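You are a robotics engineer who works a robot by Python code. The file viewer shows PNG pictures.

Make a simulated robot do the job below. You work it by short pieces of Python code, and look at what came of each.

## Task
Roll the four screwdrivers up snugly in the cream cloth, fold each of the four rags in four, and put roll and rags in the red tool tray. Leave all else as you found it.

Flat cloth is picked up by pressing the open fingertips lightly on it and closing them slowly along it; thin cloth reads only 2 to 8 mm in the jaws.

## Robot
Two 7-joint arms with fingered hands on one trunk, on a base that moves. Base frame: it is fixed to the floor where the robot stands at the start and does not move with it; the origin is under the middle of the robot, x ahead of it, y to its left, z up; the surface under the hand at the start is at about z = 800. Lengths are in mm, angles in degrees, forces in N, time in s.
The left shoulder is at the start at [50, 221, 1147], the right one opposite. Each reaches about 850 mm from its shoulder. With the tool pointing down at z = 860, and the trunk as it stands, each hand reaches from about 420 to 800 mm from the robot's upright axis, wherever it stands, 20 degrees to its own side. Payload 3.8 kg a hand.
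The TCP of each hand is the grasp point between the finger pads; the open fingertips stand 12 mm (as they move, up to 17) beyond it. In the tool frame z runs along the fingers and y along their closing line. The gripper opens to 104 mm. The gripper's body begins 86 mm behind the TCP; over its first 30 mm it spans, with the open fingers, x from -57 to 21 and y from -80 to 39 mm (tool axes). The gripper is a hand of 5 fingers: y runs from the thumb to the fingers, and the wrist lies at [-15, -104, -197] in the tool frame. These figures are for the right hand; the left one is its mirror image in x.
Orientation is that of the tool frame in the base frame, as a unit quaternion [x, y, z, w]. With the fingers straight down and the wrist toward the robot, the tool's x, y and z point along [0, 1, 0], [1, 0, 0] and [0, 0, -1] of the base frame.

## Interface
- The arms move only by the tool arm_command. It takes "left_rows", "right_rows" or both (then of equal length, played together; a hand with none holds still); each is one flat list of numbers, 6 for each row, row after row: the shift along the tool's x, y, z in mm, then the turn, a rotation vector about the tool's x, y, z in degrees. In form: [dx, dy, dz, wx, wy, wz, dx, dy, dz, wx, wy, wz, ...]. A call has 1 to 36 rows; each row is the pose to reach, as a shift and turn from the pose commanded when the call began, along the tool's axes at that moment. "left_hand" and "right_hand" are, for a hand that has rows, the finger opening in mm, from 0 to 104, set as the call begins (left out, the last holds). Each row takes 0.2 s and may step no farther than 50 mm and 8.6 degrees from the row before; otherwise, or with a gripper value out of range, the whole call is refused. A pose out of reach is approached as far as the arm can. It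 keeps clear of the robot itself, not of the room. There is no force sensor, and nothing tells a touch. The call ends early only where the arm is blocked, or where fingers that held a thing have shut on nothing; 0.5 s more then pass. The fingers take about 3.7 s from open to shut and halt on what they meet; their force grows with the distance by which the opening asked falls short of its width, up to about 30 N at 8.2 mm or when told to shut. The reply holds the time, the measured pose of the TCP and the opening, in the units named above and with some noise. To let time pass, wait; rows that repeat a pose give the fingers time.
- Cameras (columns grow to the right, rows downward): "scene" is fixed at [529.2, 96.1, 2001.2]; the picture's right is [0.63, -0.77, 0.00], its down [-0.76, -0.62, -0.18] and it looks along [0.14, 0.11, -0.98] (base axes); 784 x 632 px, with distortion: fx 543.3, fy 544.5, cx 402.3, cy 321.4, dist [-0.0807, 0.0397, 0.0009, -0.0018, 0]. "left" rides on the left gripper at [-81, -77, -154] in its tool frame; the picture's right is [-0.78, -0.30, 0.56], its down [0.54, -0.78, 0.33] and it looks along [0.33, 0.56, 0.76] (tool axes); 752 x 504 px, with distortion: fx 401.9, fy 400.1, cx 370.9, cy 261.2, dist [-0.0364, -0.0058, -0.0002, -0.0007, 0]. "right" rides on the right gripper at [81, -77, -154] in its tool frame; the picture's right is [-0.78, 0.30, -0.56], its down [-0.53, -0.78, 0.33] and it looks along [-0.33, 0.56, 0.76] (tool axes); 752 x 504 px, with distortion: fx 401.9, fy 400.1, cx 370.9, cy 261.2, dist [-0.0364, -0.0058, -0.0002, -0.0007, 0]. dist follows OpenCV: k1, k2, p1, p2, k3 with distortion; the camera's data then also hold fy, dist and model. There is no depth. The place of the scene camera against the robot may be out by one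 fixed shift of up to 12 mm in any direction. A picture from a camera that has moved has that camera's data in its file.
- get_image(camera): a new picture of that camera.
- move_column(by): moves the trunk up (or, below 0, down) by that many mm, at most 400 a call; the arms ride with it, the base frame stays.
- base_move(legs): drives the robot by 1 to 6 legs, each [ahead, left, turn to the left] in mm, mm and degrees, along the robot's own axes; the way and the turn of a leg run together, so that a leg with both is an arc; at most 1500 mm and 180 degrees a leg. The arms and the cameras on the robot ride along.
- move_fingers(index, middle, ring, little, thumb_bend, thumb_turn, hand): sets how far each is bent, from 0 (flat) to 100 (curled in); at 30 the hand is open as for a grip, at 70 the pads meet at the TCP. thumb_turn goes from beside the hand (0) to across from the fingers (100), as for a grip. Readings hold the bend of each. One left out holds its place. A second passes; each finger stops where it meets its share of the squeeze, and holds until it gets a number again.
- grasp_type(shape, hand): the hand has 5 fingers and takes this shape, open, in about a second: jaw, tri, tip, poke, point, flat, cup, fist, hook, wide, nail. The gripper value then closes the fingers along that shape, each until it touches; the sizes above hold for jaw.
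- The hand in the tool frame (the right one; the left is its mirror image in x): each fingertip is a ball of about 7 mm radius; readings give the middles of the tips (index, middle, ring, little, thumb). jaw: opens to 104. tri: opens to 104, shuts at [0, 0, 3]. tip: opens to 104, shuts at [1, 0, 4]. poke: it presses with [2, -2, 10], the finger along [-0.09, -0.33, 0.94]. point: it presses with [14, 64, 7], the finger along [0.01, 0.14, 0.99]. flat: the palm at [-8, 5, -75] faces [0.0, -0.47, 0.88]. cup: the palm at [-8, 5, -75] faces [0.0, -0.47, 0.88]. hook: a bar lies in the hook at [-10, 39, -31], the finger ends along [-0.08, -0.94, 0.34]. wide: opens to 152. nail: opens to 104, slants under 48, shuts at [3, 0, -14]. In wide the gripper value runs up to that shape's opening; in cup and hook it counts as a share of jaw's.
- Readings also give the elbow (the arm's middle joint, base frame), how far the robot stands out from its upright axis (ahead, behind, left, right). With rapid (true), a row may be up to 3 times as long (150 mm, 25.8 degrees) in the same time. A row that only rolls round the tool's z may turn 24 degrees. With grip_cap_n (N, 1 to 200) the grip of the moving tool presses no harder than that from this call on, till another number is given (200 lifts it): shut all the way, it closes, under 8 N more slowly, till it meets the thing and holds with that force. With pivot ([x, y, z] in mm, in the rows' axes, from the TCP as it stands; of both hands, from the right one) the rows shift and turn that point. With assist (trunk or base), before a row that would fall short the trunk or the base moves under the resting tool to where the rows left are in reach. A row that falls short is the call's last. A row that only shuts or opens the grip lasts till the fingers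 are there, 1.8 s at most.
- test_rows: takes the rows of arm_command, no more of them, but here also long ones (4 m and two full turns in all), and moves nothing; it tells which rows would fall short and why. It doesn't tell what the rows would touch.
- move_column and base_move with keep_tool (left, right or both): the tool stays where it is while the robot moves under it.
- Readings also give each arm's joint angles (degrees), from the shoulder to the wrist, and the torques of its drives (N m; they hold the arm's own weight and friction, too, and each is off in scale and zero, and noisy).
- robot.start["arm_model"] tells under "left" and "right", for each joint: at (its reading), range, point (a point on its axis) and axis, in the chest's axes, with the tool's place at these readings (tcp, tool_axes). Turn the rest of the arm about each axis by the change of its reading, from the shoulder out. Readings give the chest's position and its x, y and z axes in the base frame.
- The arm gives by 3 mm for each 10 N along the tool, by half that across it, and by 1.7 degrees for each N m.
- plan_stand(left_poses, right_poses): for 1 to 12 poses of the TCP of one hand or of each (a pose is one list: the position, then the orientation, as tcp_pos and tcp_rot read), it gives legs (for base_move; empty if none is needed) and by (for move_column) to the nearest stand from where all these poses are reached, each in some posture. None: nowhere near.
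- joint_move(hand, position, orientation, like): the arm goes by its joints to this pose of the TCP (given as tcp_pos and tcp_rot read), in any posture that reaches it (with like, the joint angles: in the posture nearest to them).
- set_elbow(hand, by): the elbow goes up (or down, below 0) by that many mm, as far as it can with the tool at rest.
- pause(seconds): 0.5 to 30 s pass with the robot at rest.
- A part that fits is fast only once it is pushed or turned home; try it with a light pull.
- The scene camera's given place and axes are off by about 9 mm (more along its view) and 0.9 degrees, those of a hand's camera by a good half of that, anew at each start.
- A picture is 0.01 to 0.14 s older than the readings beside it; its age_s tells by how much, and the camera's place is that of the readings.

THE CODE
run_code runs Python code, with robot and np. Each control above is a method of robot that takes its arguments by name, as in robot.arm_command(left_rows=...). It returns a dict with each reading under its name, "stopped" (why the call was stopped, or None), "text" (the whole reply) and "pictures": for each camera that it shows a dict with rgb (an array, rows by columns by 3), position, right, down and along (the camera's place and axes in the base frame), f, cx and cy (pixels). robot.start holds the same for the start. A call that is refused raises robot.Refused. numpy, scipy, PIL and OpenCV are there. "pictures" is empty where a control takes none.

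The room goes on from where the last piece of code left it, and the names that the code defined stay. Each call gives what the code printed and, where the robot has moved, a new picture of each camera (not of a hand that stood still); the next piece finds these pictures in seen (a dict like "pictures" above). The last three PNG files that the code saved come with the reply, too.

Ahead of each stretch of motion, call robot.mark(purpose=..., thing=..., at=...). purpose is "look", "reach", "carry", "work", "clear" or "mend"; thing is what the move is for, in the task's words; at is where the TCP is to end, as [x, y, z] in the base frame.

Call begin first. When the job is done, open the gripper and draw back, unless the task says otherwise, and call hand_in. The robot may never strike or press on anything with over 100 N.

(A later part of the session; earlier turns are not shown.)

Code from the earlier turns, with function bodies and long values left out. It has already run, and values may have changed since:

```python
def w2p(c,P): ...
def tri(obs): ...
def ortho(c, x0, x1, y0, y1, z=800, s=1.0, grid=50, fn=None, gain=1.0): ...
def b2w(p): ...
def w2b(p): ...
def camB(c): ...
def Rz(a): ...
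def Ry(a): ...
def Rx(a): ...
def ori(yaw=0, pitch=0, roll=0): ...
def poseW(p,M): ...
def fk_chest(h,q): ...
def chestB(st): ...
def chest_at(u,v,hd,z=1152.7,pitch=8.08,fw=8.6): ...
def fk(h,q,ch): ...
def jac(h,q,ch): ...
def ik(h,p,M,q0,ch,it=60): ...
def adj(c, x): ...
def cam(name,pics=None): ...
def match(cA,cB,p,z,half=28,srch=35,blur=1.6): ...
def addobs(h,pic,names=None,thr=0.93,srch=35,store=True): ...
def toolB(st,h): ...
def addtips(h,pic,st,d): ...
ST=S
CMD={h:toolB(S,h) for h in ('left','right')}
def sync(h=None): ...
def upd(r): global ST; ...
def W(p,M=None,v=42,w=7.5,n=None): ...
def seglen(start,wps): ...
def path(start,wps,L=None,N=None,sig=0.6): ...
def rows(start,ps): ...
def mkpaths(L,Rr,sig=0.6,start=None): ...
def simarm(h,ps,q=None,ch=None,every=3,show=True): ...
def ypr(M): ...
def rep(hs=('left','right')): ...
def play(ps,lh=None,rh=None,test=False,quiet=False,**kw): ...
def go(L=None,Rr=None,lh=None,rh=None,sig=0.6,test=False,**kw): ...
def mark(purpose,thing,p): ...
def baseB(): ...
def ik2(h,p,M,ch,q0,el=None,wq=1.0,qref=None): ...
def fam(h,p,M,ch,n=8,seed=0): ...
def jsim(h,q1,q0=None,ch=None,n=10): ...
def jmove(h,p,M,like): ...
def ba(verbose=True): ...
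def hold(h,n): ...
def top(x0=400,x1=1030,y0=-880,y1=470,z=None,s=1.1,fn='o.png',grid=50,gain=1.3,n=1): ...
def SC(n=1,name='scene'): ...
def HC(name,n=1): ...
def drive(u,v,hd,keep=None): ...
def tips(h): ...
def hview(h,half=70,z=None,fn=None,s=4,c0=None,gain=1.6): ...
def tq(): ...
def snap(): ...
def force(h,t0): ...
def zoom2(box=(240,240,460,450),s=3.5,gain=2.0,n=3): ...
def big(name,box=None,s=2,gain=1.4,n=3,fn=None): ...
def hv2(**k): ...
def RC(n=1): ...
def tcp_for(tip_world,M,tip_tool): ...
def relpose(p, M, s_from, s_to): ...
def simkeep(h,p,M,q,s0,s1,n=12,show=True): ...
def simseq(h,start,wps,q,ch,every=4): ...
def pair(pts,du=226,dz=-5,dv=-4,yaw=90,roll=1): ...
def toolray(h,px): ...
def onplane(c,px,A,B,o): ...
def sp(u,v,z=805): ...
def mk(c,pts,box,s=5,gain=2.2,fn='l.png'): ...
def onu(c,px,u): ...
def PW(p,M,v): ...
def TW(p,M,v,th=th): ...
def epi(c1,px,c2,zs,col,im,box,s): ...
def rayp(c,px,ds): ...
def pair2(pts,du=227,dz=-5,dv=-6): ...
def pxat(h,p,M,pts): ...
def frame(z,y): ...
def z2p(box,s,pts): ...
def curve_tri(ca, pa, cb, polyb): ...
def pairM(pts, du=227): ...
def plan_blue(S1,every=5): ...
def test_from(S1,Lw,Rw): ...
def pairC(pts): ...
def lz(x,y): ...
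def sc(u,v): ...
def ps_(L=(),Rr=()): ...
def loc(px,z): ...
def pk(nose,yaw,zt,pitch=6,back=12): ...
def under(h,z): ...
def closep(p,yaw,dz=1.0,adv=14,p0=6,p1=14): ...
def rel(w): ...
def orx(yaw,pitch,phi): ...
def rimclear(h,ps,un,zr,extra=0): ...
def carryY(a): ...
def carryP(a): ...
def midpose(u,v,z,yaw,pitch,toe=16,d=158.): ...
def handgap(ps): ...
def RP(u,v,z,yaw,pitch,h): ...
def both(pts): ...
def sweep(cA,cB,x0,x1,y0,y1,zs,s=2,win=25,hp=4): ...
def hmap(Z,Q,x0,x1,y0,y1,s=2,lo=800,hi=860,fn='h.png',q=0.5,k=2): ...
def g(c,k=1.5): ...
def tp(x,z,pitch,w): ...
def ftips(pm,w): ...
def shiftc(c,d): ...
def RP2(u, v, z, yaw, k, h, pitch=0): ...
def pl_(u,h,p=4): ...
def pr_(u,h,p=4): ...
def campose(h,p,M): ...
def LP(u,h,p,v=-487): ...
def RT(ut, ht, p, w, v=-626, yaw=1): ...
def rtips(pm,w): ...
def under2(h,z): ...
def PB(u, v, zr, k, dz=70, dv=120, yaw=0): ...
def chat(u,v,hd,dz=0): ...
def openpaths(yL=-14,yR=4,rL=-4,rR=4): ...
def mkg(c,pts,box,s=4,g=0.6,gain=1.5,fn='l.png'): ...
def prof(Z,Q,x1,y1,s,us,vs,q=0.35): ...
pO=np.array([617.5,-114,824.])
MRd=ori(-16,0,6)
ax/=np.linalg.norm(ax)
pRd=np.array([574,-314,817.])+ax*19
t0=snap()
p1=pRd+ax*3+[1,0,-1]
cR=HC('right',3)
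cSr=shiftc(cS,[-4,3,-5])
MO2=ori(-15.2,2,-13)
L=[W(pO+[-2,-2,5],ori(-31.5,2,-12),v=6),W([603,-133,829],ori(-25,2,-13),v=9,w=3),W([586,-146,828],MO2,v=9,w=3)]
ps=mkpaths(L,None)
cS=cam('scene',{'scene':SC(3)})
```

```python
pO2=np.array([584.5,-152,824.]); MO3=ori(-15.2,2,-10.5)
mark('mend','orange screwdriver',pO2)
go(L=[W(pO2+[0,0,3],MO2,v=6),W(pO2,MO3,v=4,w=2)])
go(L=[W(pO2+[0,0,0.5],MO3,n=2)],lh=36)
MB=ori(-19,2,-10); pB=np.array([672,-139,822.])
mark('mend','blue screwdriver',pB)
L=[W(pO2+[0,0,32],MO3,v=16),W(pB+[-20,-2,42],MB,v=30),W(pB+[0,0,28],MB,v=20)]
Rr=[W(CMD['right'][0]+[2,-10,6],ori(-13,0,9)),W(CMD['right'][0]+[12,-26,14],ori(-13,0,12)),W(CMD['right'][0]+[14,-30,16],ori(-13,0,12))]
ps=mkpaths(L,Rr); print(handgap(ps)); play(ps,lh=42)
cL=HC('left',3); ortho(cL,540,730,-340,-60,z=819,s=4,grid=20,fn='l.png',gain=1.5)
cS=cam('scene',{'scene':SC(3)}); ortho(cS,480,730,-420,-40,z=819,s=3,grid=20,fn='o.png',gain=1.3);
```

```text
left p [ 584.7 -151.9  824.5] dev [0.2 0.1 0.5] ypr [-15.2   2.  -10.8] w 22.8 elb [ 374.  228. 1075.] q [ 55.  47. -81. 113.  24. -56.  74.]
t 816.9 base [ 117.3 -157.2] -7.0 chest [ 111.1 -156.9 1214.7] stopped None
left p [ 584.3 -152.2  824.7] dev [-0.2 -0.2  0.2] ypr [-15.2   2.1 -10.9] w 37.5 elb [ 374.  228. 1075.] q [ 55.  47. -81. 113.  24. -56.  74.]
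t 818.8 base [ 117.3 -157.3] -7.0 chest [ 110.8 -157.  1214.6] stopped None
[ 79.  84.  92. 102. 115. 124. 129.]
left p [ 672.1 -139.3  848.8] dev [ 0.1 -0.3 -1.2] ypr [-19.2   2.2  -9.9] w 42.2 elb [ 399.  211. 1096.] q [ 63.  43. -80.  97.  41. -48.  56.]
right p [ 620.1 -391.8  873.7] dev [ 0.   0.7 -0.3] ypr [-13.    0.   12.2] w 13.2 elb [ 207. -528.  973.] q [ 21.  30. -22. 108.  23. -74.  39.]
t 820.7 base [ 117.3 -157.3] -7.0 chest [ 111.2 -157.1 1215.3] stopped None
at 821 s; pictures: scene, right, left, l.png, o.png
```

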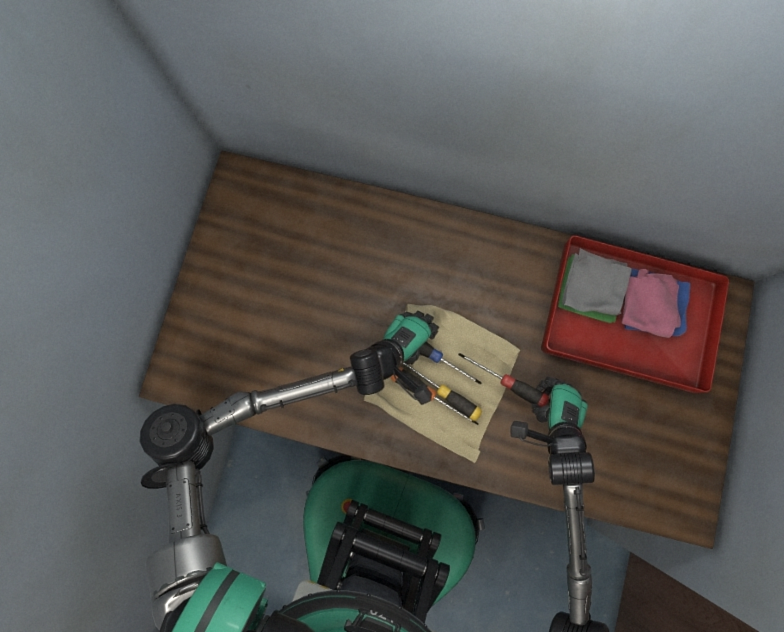

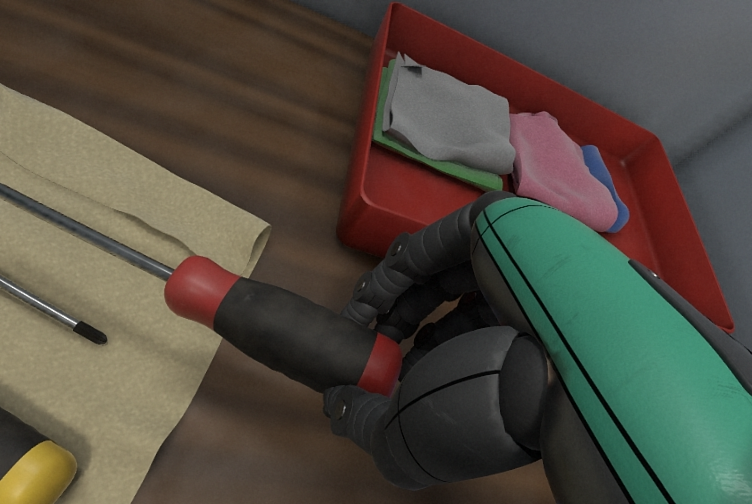

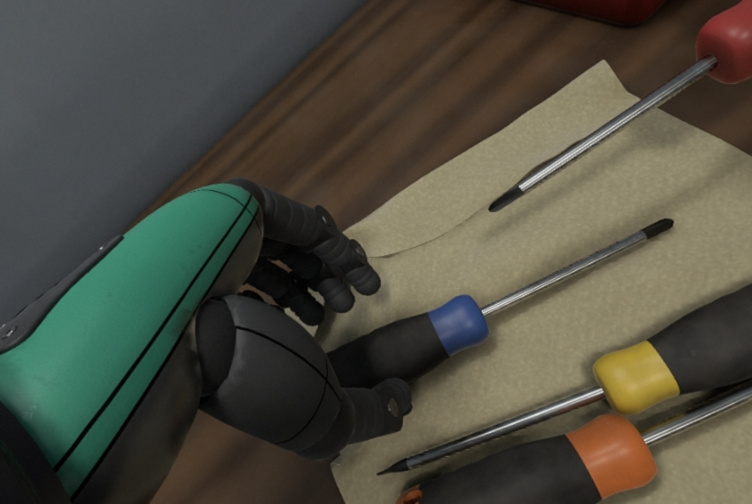

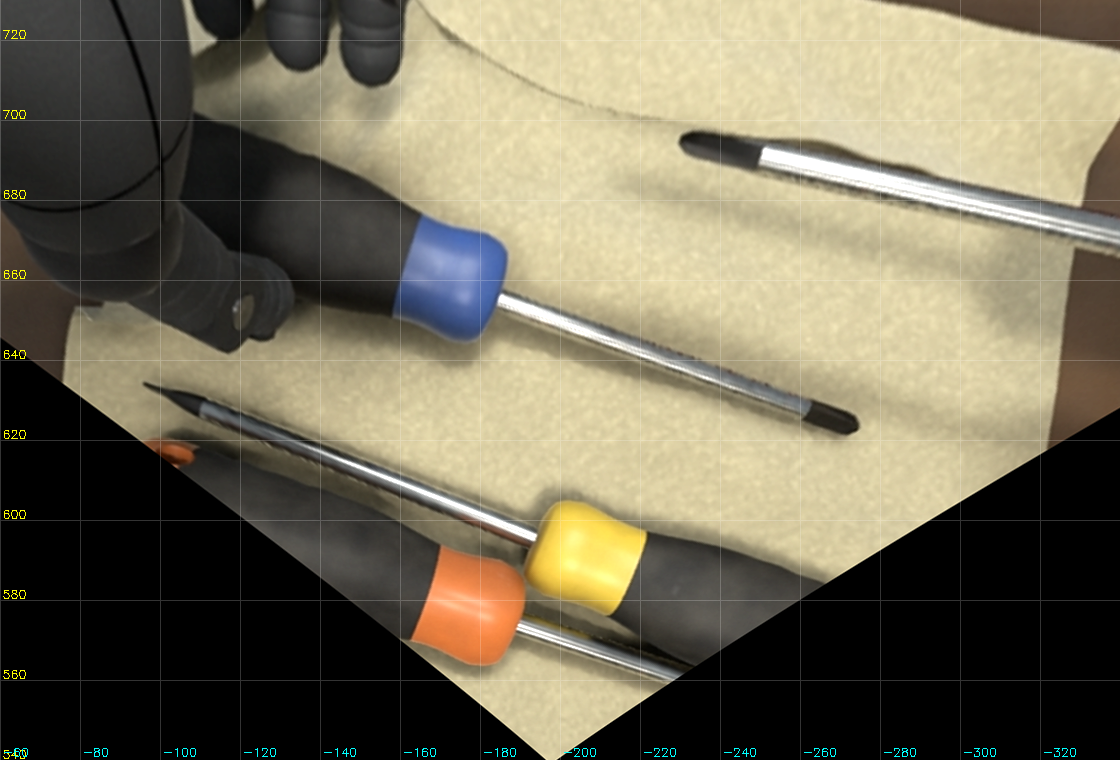

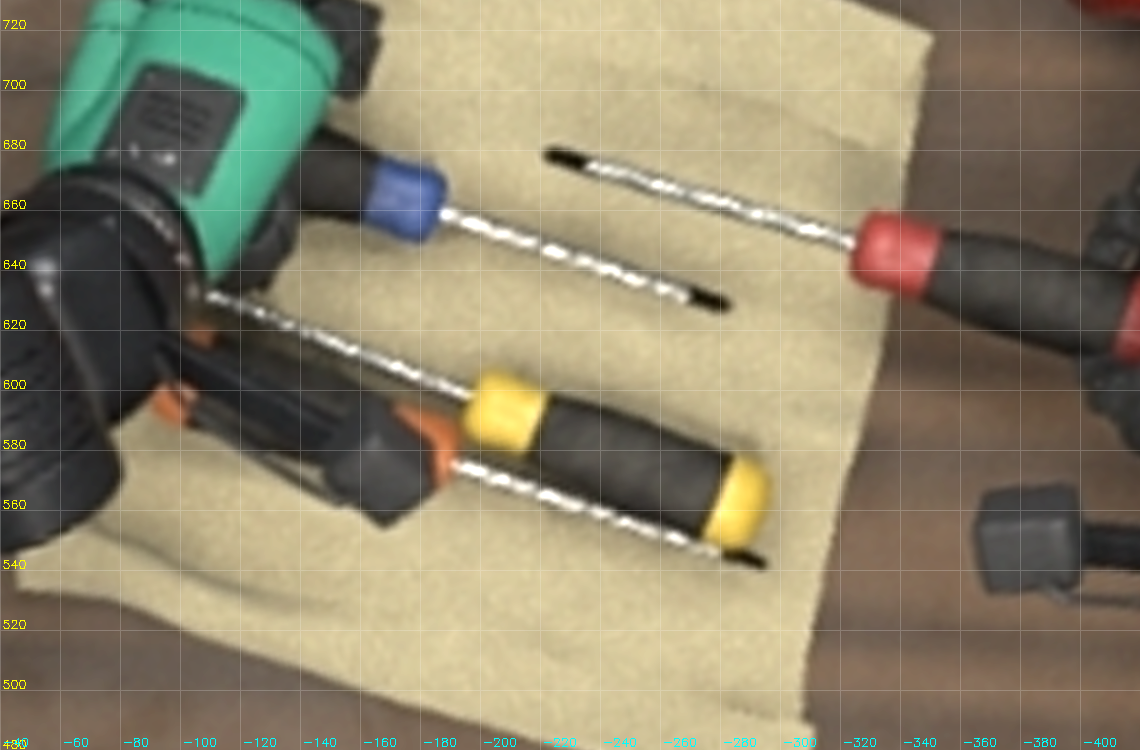

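```python
pB=np.array([673,-139,823.])
go(L=[W(pB,MB,v=11)],lh=42)
go(L=[W(pB,MB,n=3)],lh=0,grip_cap_n=16)
MB2=ori(-13,2,-10); pB2=np.array([634,-147,823.5])
mark('mend','blue screwdriver',pB2)
go(L=[W(pB+[-3,0,7],ori(-19,2,-11.5),v=7),W(pB2+[6,0,6],ori(-13,2,-11.5),v=16),W(pB2,MB2,v=6)])
cL=HC('left',3); big('left',s=1.4,gain=1.5)
cS=cam('scene',{'scene':SC(3)}); ortho(cS,480,730,-420,-40,z=819,s=3,grid=20,fn='o.png',gain=1.3);
```

```text
left p [ 673.  -139.2  821.8] dev [-0.  -0.2 -1.2] ypr [-19.1   2.2  -9.9] w 42.2 elb [ 399.  205. 1089.] q [ 62.  42. -82.  94.  39. -44.  57.]
t 822.1 base [ 117.3 -157.3] -7.0 chest [ 111.2 -157.  1214.9] stopped None
left p [ 673.  -139.2  821.8] dev [-0.  -0.2 -1.2] ypr [-19.1   2.2  -9.9] w 25.5 elb [ 399.  205. 1089.] q [ 62.  42. -82.  94.  39. -44.  57.]
t 824.3 base [ 117.3 -157.3] -7.0 chest [ 111.3 -157.  1214.9] stopped None
left p [ 634.4 -147.   822.8] dev [ 0.4  0.  -0.7] ypr [-13.   2. -10.] w 25.0 elb [ 388.  212. 1077.] q [ 58.  43. -80. 103.  28. -53.  70.]
t 825.9 base [ 117.3 -157.2] -7.0 chest [ 111.4 -157.  1214.9] stopped None
at 826 s; pictures: scene, left, left.png, o.png
```

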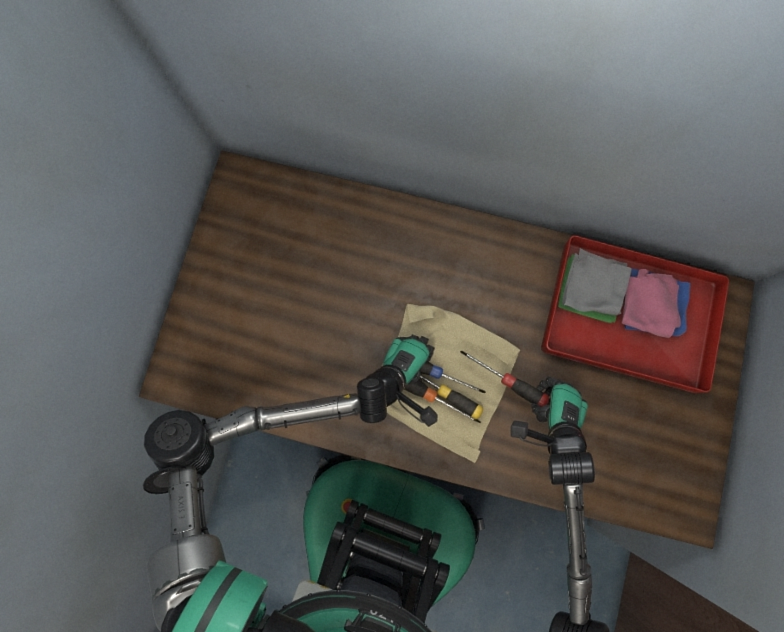

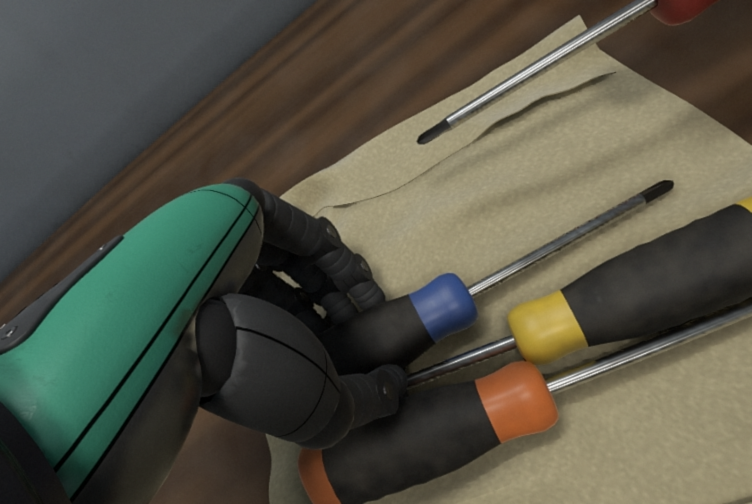

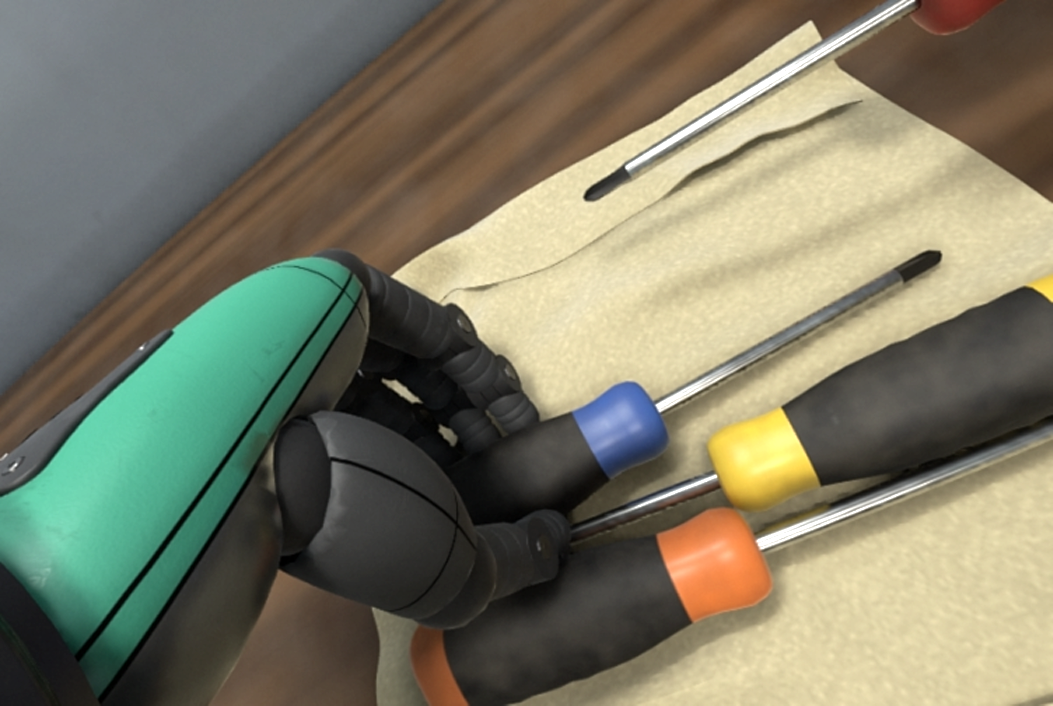

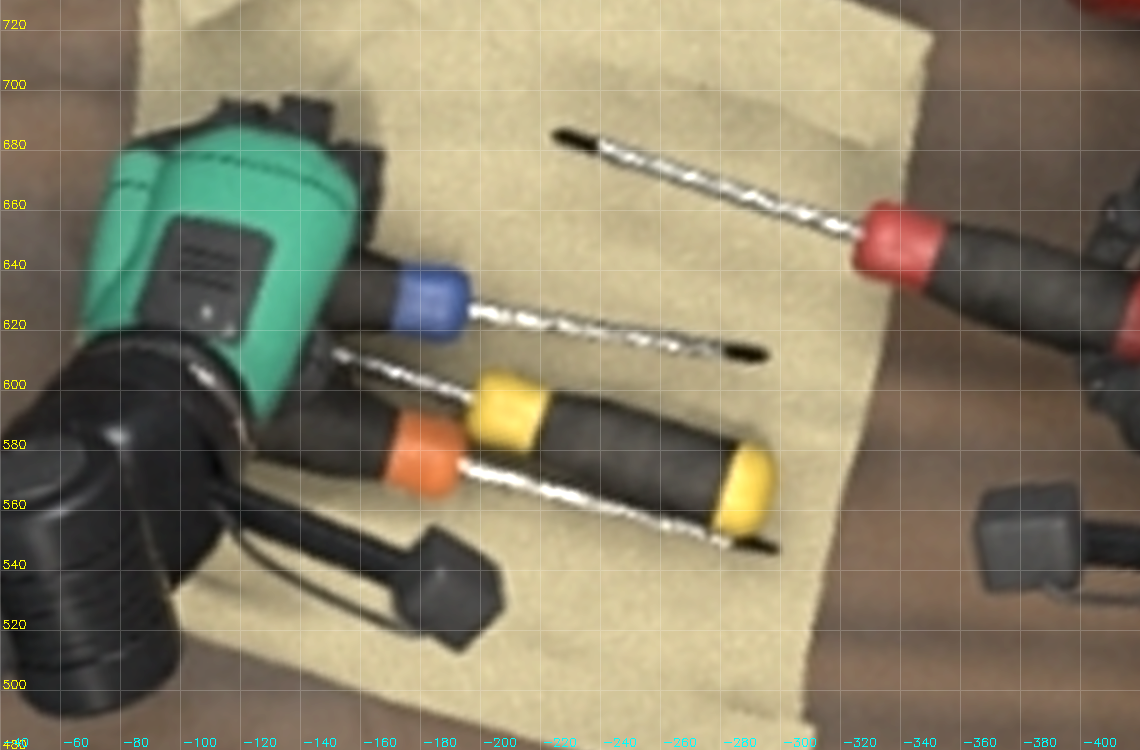

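```python
MB3=ori(-16,2,-10); pB3=pB2+[-0.5,0,-0.5]
go(L=[W(pB3,MB3,n=1)])
go(L=[W(pB3+[1.5,0,0.5],MB3,n=2)],lh=35)
mark('mend','cream cloth',[530,-80,870])
L=[W(pB3+[1.5,0,34],MB3,v=16),W([575,-95,878],ori(-18,8,-8),v=32),W([535,-78,868],ori(-18,14,-6),v=25)]
ps=mkpaths(L,None); play(ps,lh=40)
cL=HC('left',2); cR=HC('right',2); cS=cam('scene',{'scene':SC(2)})
ortho(cS,460,730,-440,-20,z=819,s=2.8,grid=20,fn='o.png',gain=1.3); mkg(cR,[],(0,140,460,440),s=2,gain=1.3,g=0.9,fn='r.png'); mkg(cL,[],(300,0,752,504),s=2,gain=1.3,g=0.9,fn='l.png');
```

```text
left p [ 633.5 -147.4  822.4] dev [ 0.  -0.4 -0.6] ypr [-15.7   2.  -10. ] w 24.2 elb [ 388.  214. 1079.] q [ 58.  44. -80. 103.  30. -51.  67.]
t 827.1 base [ 117.3 -157.2] -7.0 chest [ 111.3 -156.9 1214.9] stopped None
left p [ 635.2 -146.5  822.8] dev [ 0.2  0.5 -0.7] ypr [-16.2   2.1 -10. ] w 36.2 elb [ 388.  214. 1080.] q [ 58.  44. -80. 102.  31. -51.  66.]
t 829.0 base [ 117.3 -157.3] -7.0 chest [ 111.2 -157.  1214.9] stopped None
left p [535.2 -77.6 867.4] dev [ 0.2  0.4 -0.6] ypr [-18.1  13.9  -6.2] w 39.5 elb [ 304.  305. 1117.] q [ 47.  68. -80. 134.   3. -53.  81.]
t 831.2 base [ 117.3 -157.3] -7.0 chest [ 111.3 -157.  1215.6] stopped None
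at 831 s; pictures: scene, left, o.png, r.png, l.png
```

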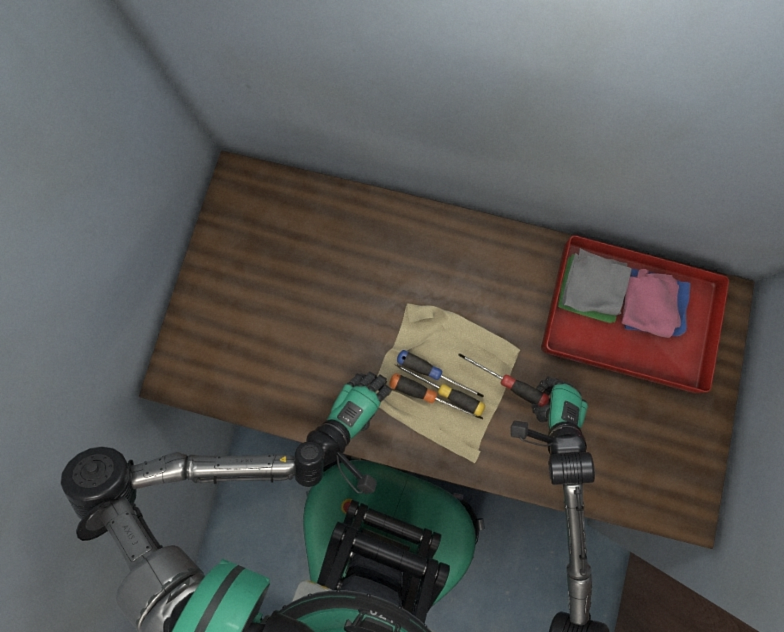

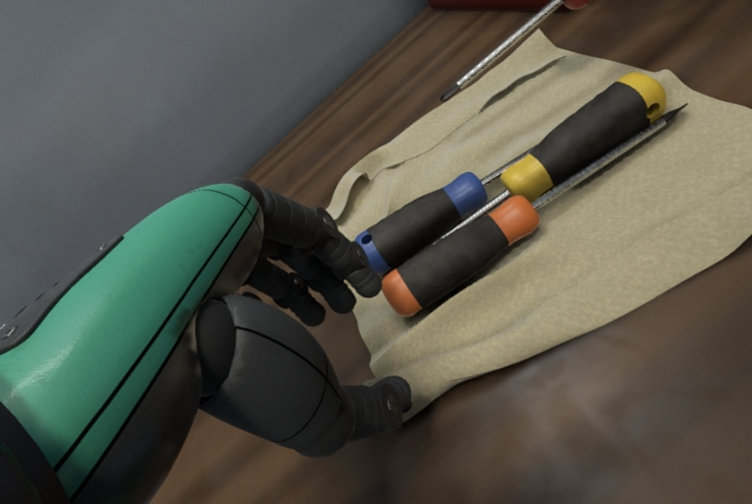

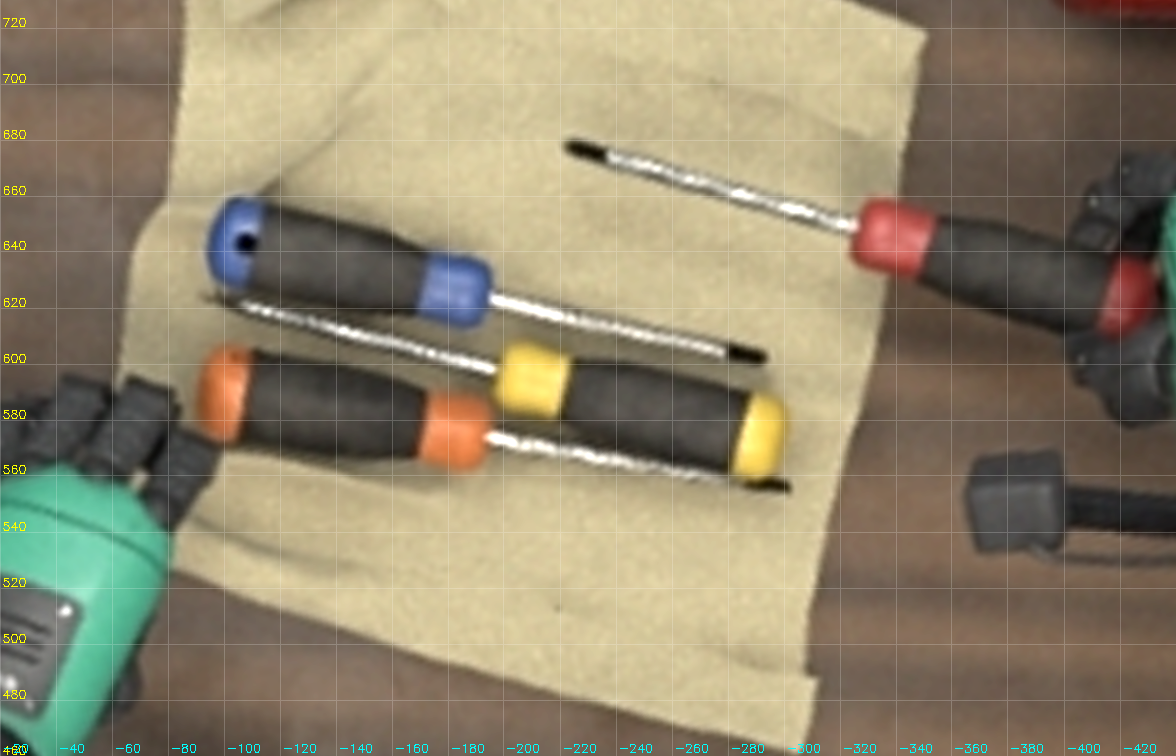

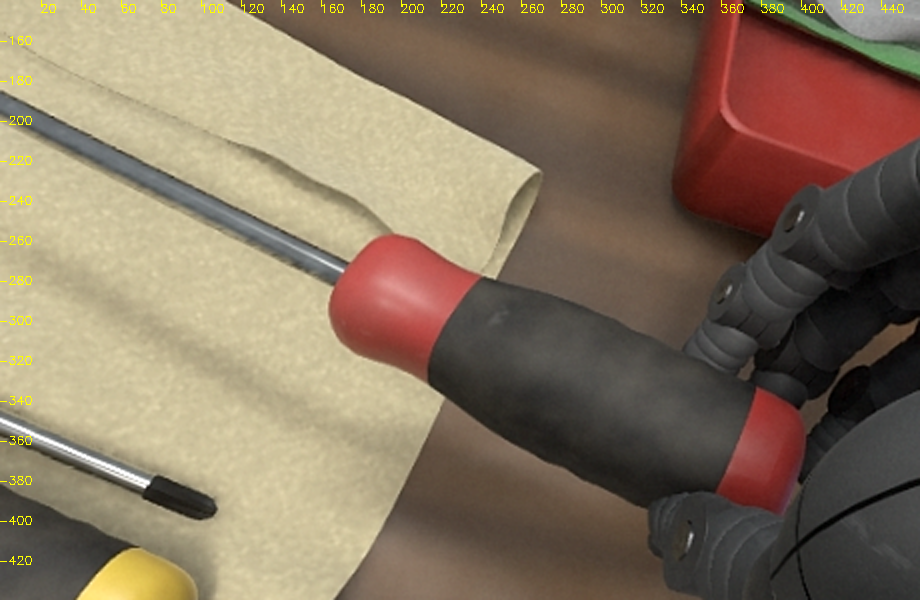

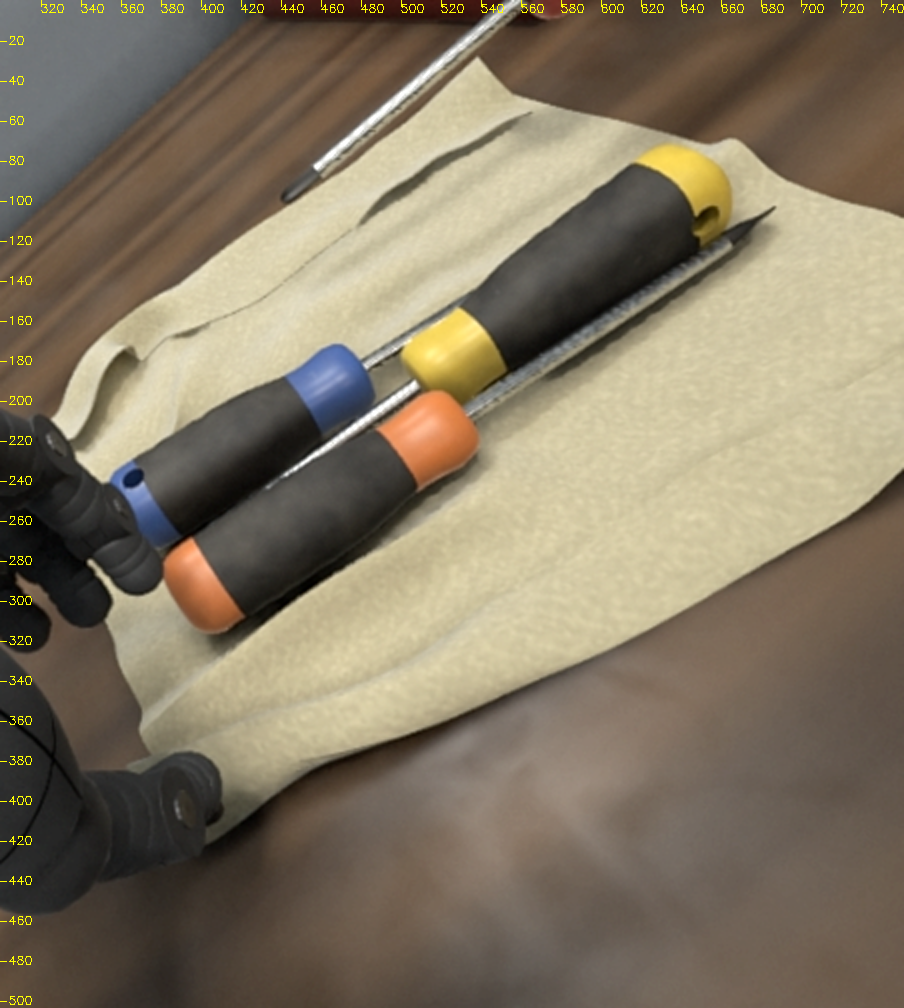

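```python
cSr=shiftc(cS,[-4,3,-5]); cLr=shiftc(cL,[-1,1,-5])
tipP,e1=tri([(cLr,(440,99)),(cSr,w2p(cS,[678,-221,819]))]); rootP,e2=tri([(cR,(172,276)),(cSr,w2p(cS,[649,-326,819]))]); mid,e3=tri([(cLr,(555,2)),(cR,(150,266))])
print(tipP,e1,rootP,e2)
p,M=toolB(ST,'right'); d=(tipP-rootP); print(np.linalg.norm(d),np.degrees(np.arctan2(d[1],d[0])),np.degrees(np.arcsin(d[2]/np.linalg.norm(d))),'root in tool',M.T@(rootP-p),tips('right').round())
dT=M.T@d/np.linalg.norm(d); rT=M.T@(rootP-p)
for yaw,roll in [(-11,6),(-11,3),(-10,0)]:
    Mn=ori(yaw,0,roll); dn=Mn@dT; pn=np.array([639,-205,812.])-Mn@rT
    print(yaw,roll,np.degrees(np.arctan2(dn[1],dn[0])).round(1),np.degrees(np.arcsin(dn[2])).round(1),pn,'butt',(pn+Mn@rT-dn*90).round())
```

```text
[ 668.5 -215.8  852.6] [array([-0.7,  0.4]), array([0.2, 0.2])] [ 636.3 -311.2  878. ] [array([ 5.3, -2.7]), array([-0.9,  0.6])]
103.81845167598019 71.34788045191802 -14.16315803216412 root in tool [81.2 -2.7 13.4] [[ 639. -389.  870.]
 [ 629. -403.  866.]
 [ 621. -419.  868.]
 [ 621. -438.  876.]
 [ 604. -388.  871.]]
-11 6 73.1 -20.4 [ 625.9 -286.1  816.9] butt [ 614. -286.  843.]
-11 3 73.0 -23.4 [ 626.  -285.8  821.2] butt [ 615. -284.  848.]
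-10 0 73.8 -26.3 [ 627.5 -285.4  825.4] butt [ 617. -282.  852.]
at 831 s; pictures: none, as the robot has not moved
```

```python
sh=np.array([w2p(cS,[678,-221,819]),w2p(cS,[649,-326,819]),w2p(cS,[622,-432,819])])
print(curve_tri(cLr,np.array([(440,99),(500,47),(555,2)],float),cSr,sh).round(1))
print(curve_tri(cR,np.array([(0,190),(100,240),(172,276),(222,305),(368,358)],float),cSr,sh).round(1))
print(ypr(M),p)
```

```text
[[ 668.5 -216.4  852.5]
 [ 653.6 -266.5  859.3]
 [ 641.3 -308.3  863.7]]
[[ 666.4 -225.2  850.4]
 [ 651.8 -273.8  857.6]
 [ 642.  -307.1  861. ]
 [ 637.2 -330.4  853.3]
 [ 616.5 -392.2  885.6]]
[-13.    0.   12.2] [ 620.5 -391.9  873.9]
at 831 s; pictures: none, as the robot has not moved
```

```python
rootP=np.array([640,-313,864.]); d=np.array([668.5,-216.4,852.5])-np.array([641.3,-308.3,863.7])
dT=M.T@d/np.linalg.norm(d); rT=M.T@(rootP-p)
Mn=ori(-10,0,13.5); dn=Mn@dT; pn=np.array([640,-205,811.5])-Mn@rT
print(np.degrees(np.arctan2(dn[1],dn[0])).round(1),np.degrees(np.arcsin(dn[2])).round(1),pn,rtips((pn,Mn),14))
Rr=[W(pn+[14,-22,38],Mn,v=32),W(pn+[6,-2,14],Mn,v=18),W(pn+[0,0,1],Mn,v=8)]
ps=mkpaths(None,Rr); print(handgap(ps))
mark('mend','red screwdriver',pn)
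t0=snap(); play(ps); 
cR=HC('right',2); cS=cam('scene',{'scene':SC(2)})
ortho(cS,460,730,-400,-20,z=819,s=2.8,grid=20,fn='o.png',gain=1.3); mkg(cR,[],(0,100,460,504),s=2,gain=1.3,g=0.9,fn='r.png');
```

```text
76.5 -5.4 [ 624.6 -285.   819.6] [[ 638.9 -281.1  818.9]
 [ 636.6 -297.1  813.5]
 [ 634.6 -314.2  812.1]
 [ 610.9 -282.   817.5]]
[220. 203. 181. 161. 146. 137. 133. 131.]
right p [ 624.8 -284.5  820.5] dev [ 0.3  0.5 -0.1] ypr [-10.3   0.2  13.3] w 12.5 elb [ 220. -471.  951.] q [ 22.  18. -33. 101.  10. -68.  45.]
t 833.3 base [ 117.3 -157.3] -7.0 chest [ 111.1 -156.9 1215.6] stopped None
at 833 s; pictures: scene, right, o.png, r.png
```

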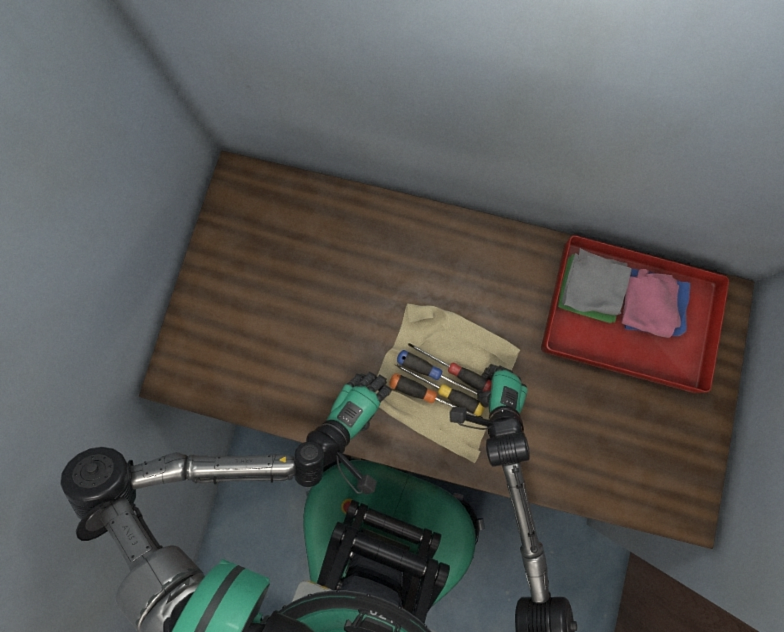

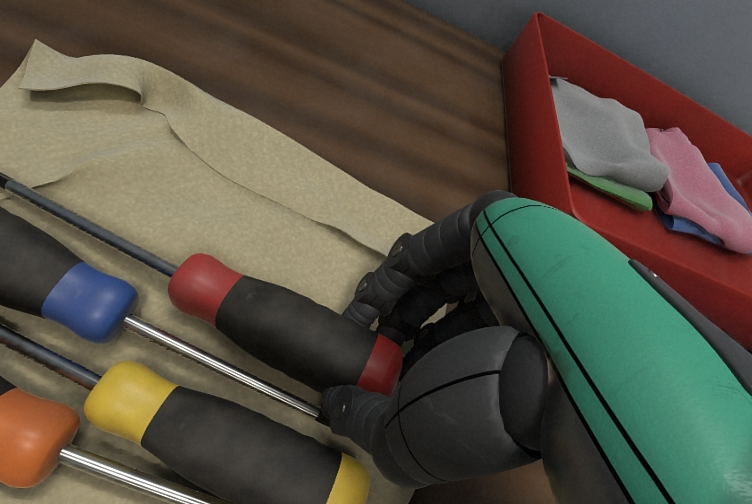

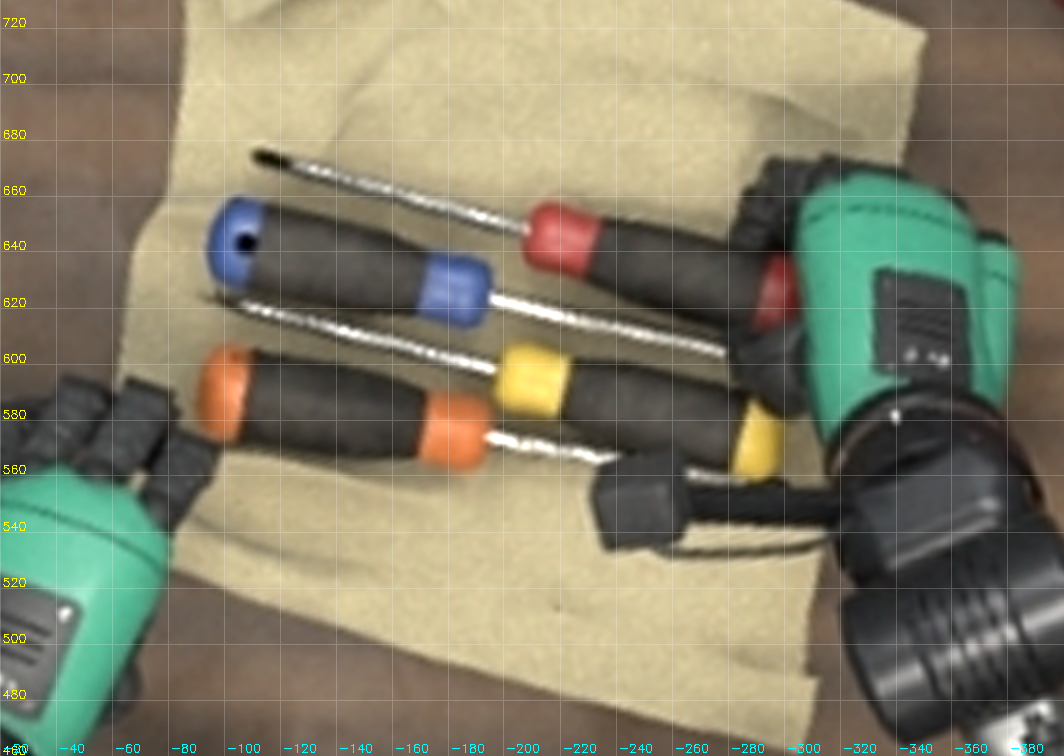

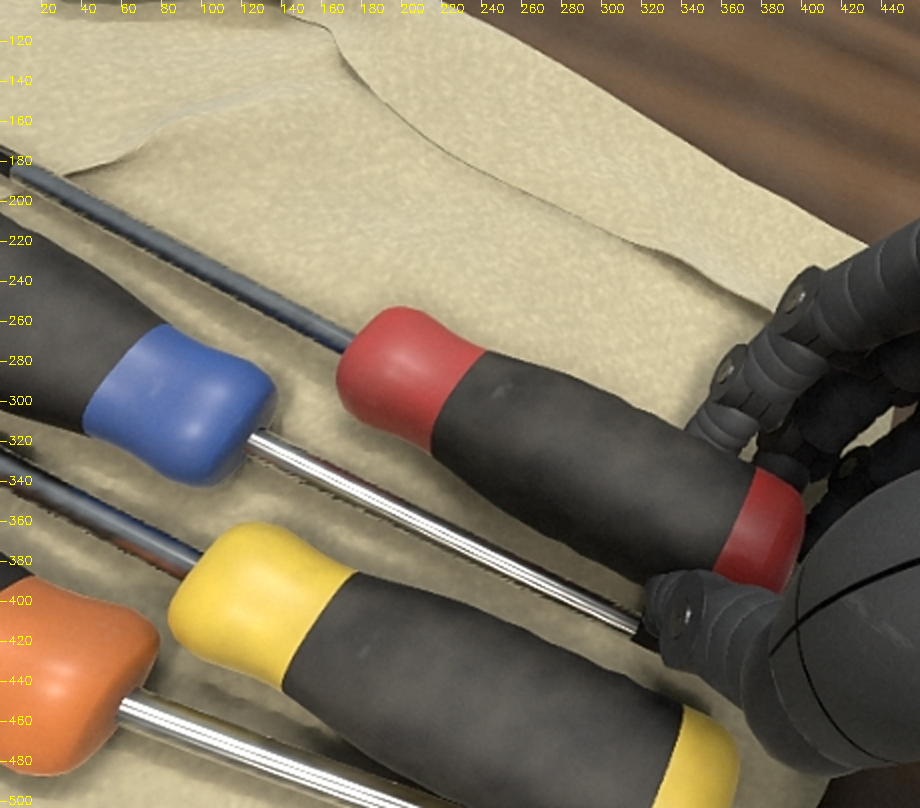

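```python
Mn2=ori(-8.5,0,13); pn2=pn+[-2,2,-2]
go(Rr=[W(pn2,Mn2,v=4)])
go(Rr=[W(pn2+[1,0,0],Mn2,n=2),W(pn2+[2,0,0],Mn2,n=1)],rh=33)
mark('mend','cream cloth',[500,-268,850])
Rr=[W(pn2+[2,-1,36],Mn2,v=15),W([545,-280,868],ori(-10,10,9),v=34),W([497,-270,852],ori(-12,18,5),v=25)]
ps=mkpaths(None,Rr); print(handgap(ps)); play(ps,rh=40)
cRa=HC('right',5); cLa=HC('left',5); cS=cam('scene',{'scene':SC(3)})
ortho(cS,440,790,-380,-20,z=812,s=2.8,grid=20,fn='o.png',gain=1.3); mkg(cRa,[],(0,60,460,504),s=2.2,gain=1.4,g=1.1,fn='r.png');
```

```text
right p [ 623.  -283.   817.6] dev [ 0.4 -0.  -0. ] ypr [-8.7  0.2 13.2] w 12.5 elb [ 222. -476.  952.] q [ 22.  20. -34. 101.  12. -68.  44.]
t 834.2 base [ 117.3 -157.3] -7.0 chest [ 111.1 -156.7 1214.4] stopped None
right p [ 625.  -282.3  817.7] dev [0.4 0.7 0.1] ypr [-8.7  0.2 13.3] w 31.2 elb [ 223. -474.  952.] q [ 22.  19. -34. 100.  12. -68.  44.]
t 836.3 base [ 117.3 -157.3] -7.0 chest [ 111.2 -156.6 1214.4] stopped None
[132. 139. 142. 112.  80.  55.  40.  36.]
right p [ 496.7 -269.2  852.1] dev [-0.3  0.8  0.1] ypr [-12.1  17.9   5.1] w 37.8 elb [ 108. -498.  943.] q [ -0.  28. -45. 130. -28. -72.  61.]
t 838.6 base [ 117.3 -157.3] -7.0 chest [ 111.1 -156.7 1214.7] stopped None
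at 839 s; pictures: scene, right, o.png, r.png
```

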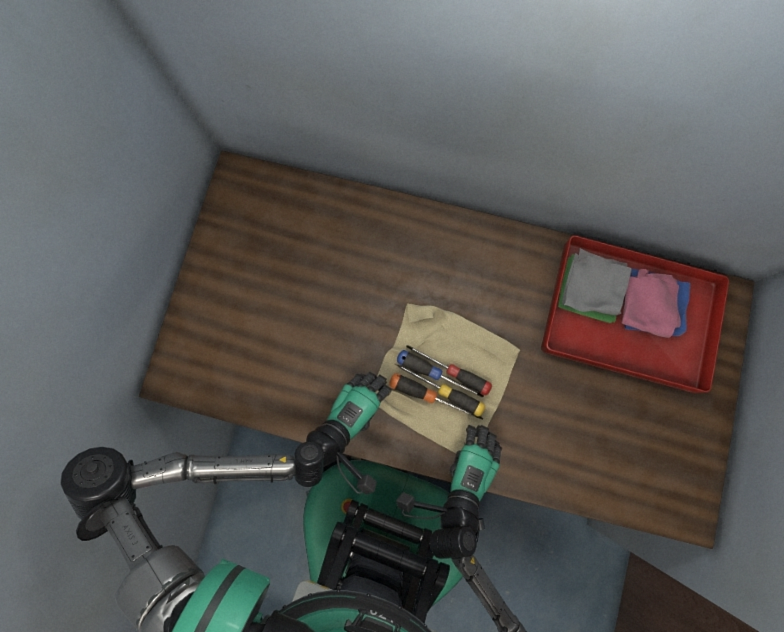

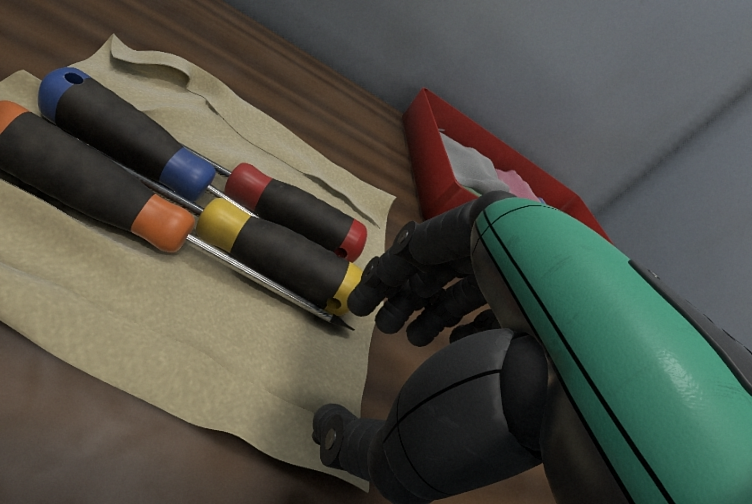

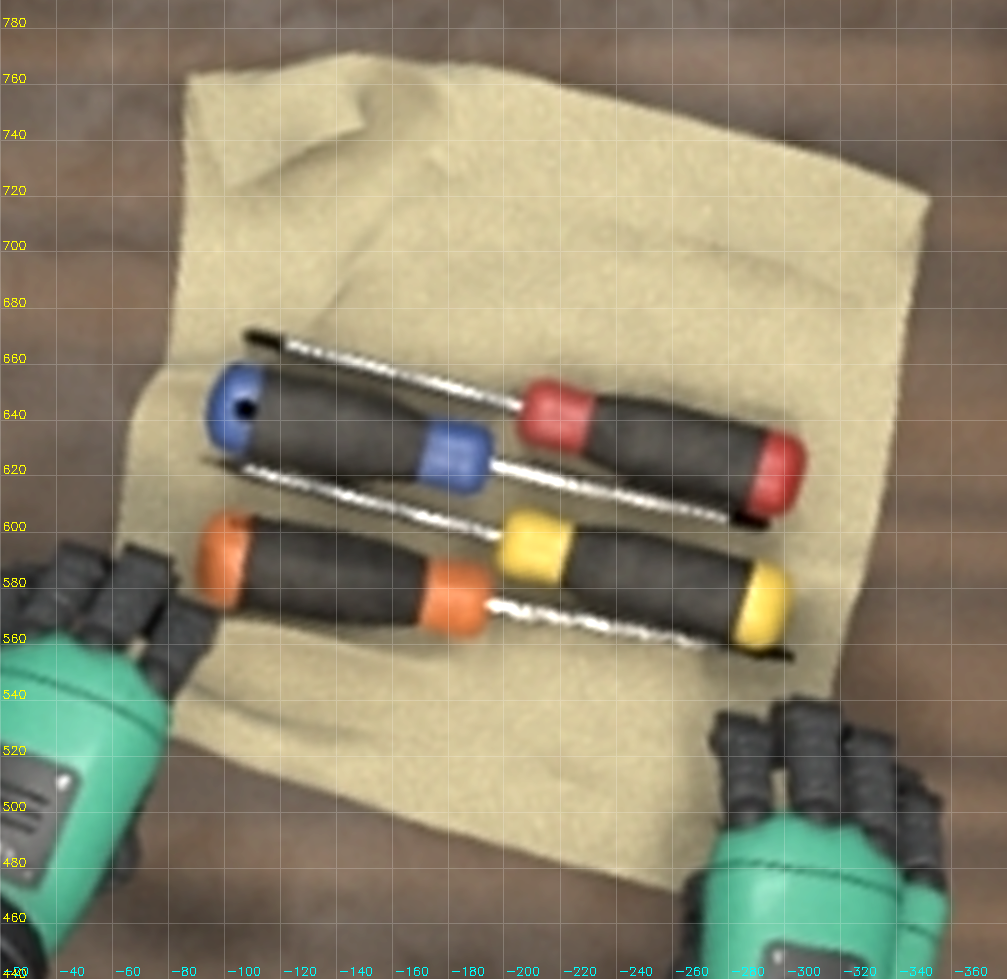

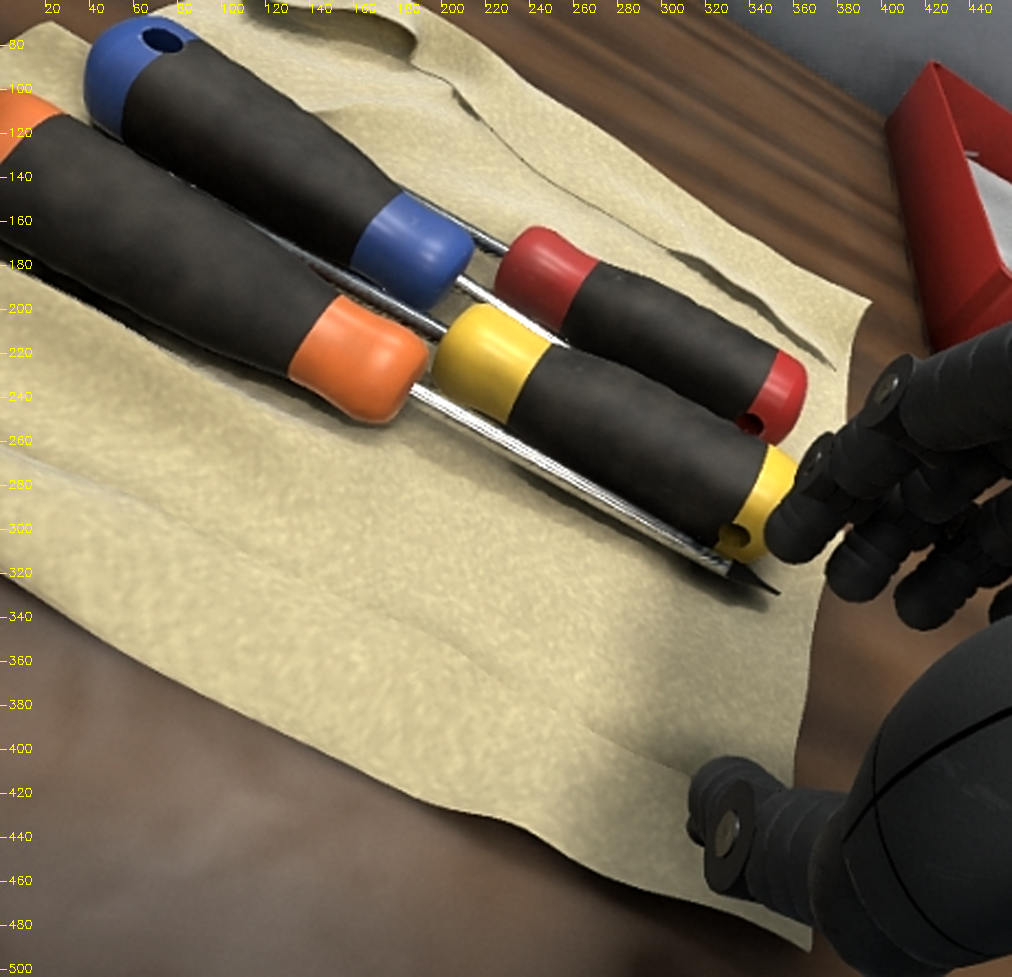

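```python
mark('reach','cream cloth',[525,-92,810])
L=[W([522,-92,843],CMD['left'][1],v=16)]; Rr=[W([480,-266,832],CMD['right'][1],v=16)]
ps=mkpaths(L,Rr); print(handgap(ps)); play(ps,lh=22,rh=22)
cLb=HC('left',6); cRb=HC('right',6)
zs=np.arange(790,830,0.5)
Z,Q=sweep(cLa,cLb,490,580,-190,-60,zs,s=4,win=25); hmap(Z,Q,490,580,-190,-60,s=4,lo=798,hi=822,fn='h.png',q=0.35)
prof(Z,Q,580,-60,4,range(570,495,-4),range(-80,-180,-10))
Z,Q=sweep(cRa,cRb,445,540,-300,-170,zs,s=4,win=25); hmap(Z,Q,445,540,-300,-170,s=4,lo=793,hi=817,fn='h2.png',q=0.35)
prof(Z,Q,540,-170,4,range(530,450,-4),range(-190,-290,-10))
mkg(cLb,[],(300,200,700,480),s=2.8,gain=1.5,g=1.2,fn='l.png');
```

```text
[32. 24. 20.]
left p [522.5 -91.8 842.2] dev [ 0.5  0.2 -0.8] ypr [-18.1  13.9  -6.2] w 23.2 elb [ 309.  293. 1099.] q [ 45.  64. -83. 132.  -3. -54.  85.]
right p [ 479.7 -265.2  832.4] dev [-0.3  0.8  0.4] ypr [-11.9  17.9   5.1] w 22.8 elb [  92. -501.  946.] q [ -4.  29. -46. 129. -32. -70.  64.]
t 839.7 base [ 117.3 -157.3] -7.0 chest [ 110.9 -156.7 1215.3] stopped None
       -80   -90  -100  -110  -120  -130  -140  -150  -160  -170
570     .     .   824   812   812   810   808   808   810   830
566     .     .     .   814   815   814   810   809   809   830
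562   809   808   830   813   815   814   812   821   820   830
558   811   810   806   809   816   814   813   826   830   826
554   810   807   806   810   810   812   814   818   810   810
550     .   808   806   805   806   809   810   816   812   812
546     .     .   807   804   806   806   808   809   812   813
542   820   814     .   804   805   804   804   808   810   810
538   820   817   798   806   804   804   804   806   807   811
534   822   820   818   808   806   804   804   806   808   806
530     .   821   819   813   808   806   806   806   806   806
526     .   790   820   814   812   808   808   807   806   805
522   790   802   819   818   814     .   810   808   806   806
518   797   809   811   809   816   814   812   810   808   806
514   804   814   809   811   807   816   814   812   808   808
510     .     .   814   810   808   806   814   812   810   808
506     .     .     .   812   808   806   806   812   810   808
502     .     .     .   806   804   806   806   805   810   808
498     .     .     .   813   810   812   806   805   804   807
      -190  -200  -210  -220  -230  -240  -250  -260  -270  -280
530   798   798   798   798   799   800   799   800   800     .
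526   798   798   798   798   798   800   800   800   800     .
522   798   798   798   798   798   800   800   800   799     .
518   799   799   799   799   799   800   800   800   799     .
514   800   800   801   800   800   800   800   800   800     .
510   800   802   802   801   800   800   800   800   800   798
506   800   802   804   804   801   801   800   800   800   800
502   801   802   804   804   802   802   800   800   800   792
498   801   802   802   803   803   802   802   802   800   804
494   800   802   802   802   802   803   802   802   806     .
490   800   802   802   802   802   804   802   802     .     .
486   799   802   801   802   803   804   802   802     .     .
482   799   800   798   802   804   805   802   802     .     .
478   800   800   800   802   804   806   803   802     .   798
474   796   802   800   802   806   806   804   803     .   800
470   798   806   805   803   803   806   804   802     .     .
466   801     .   793   804   810   806   804   806     .     .
462     .   798     .   810   806   810   806   802   801     .
458   800   799     .     .     .   808   812   810     .     .
454     .     .     .     .     .     .   811   806     .     .
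at 840 s; pictures: scene, right, left, h.png, h2.png, l.png
```

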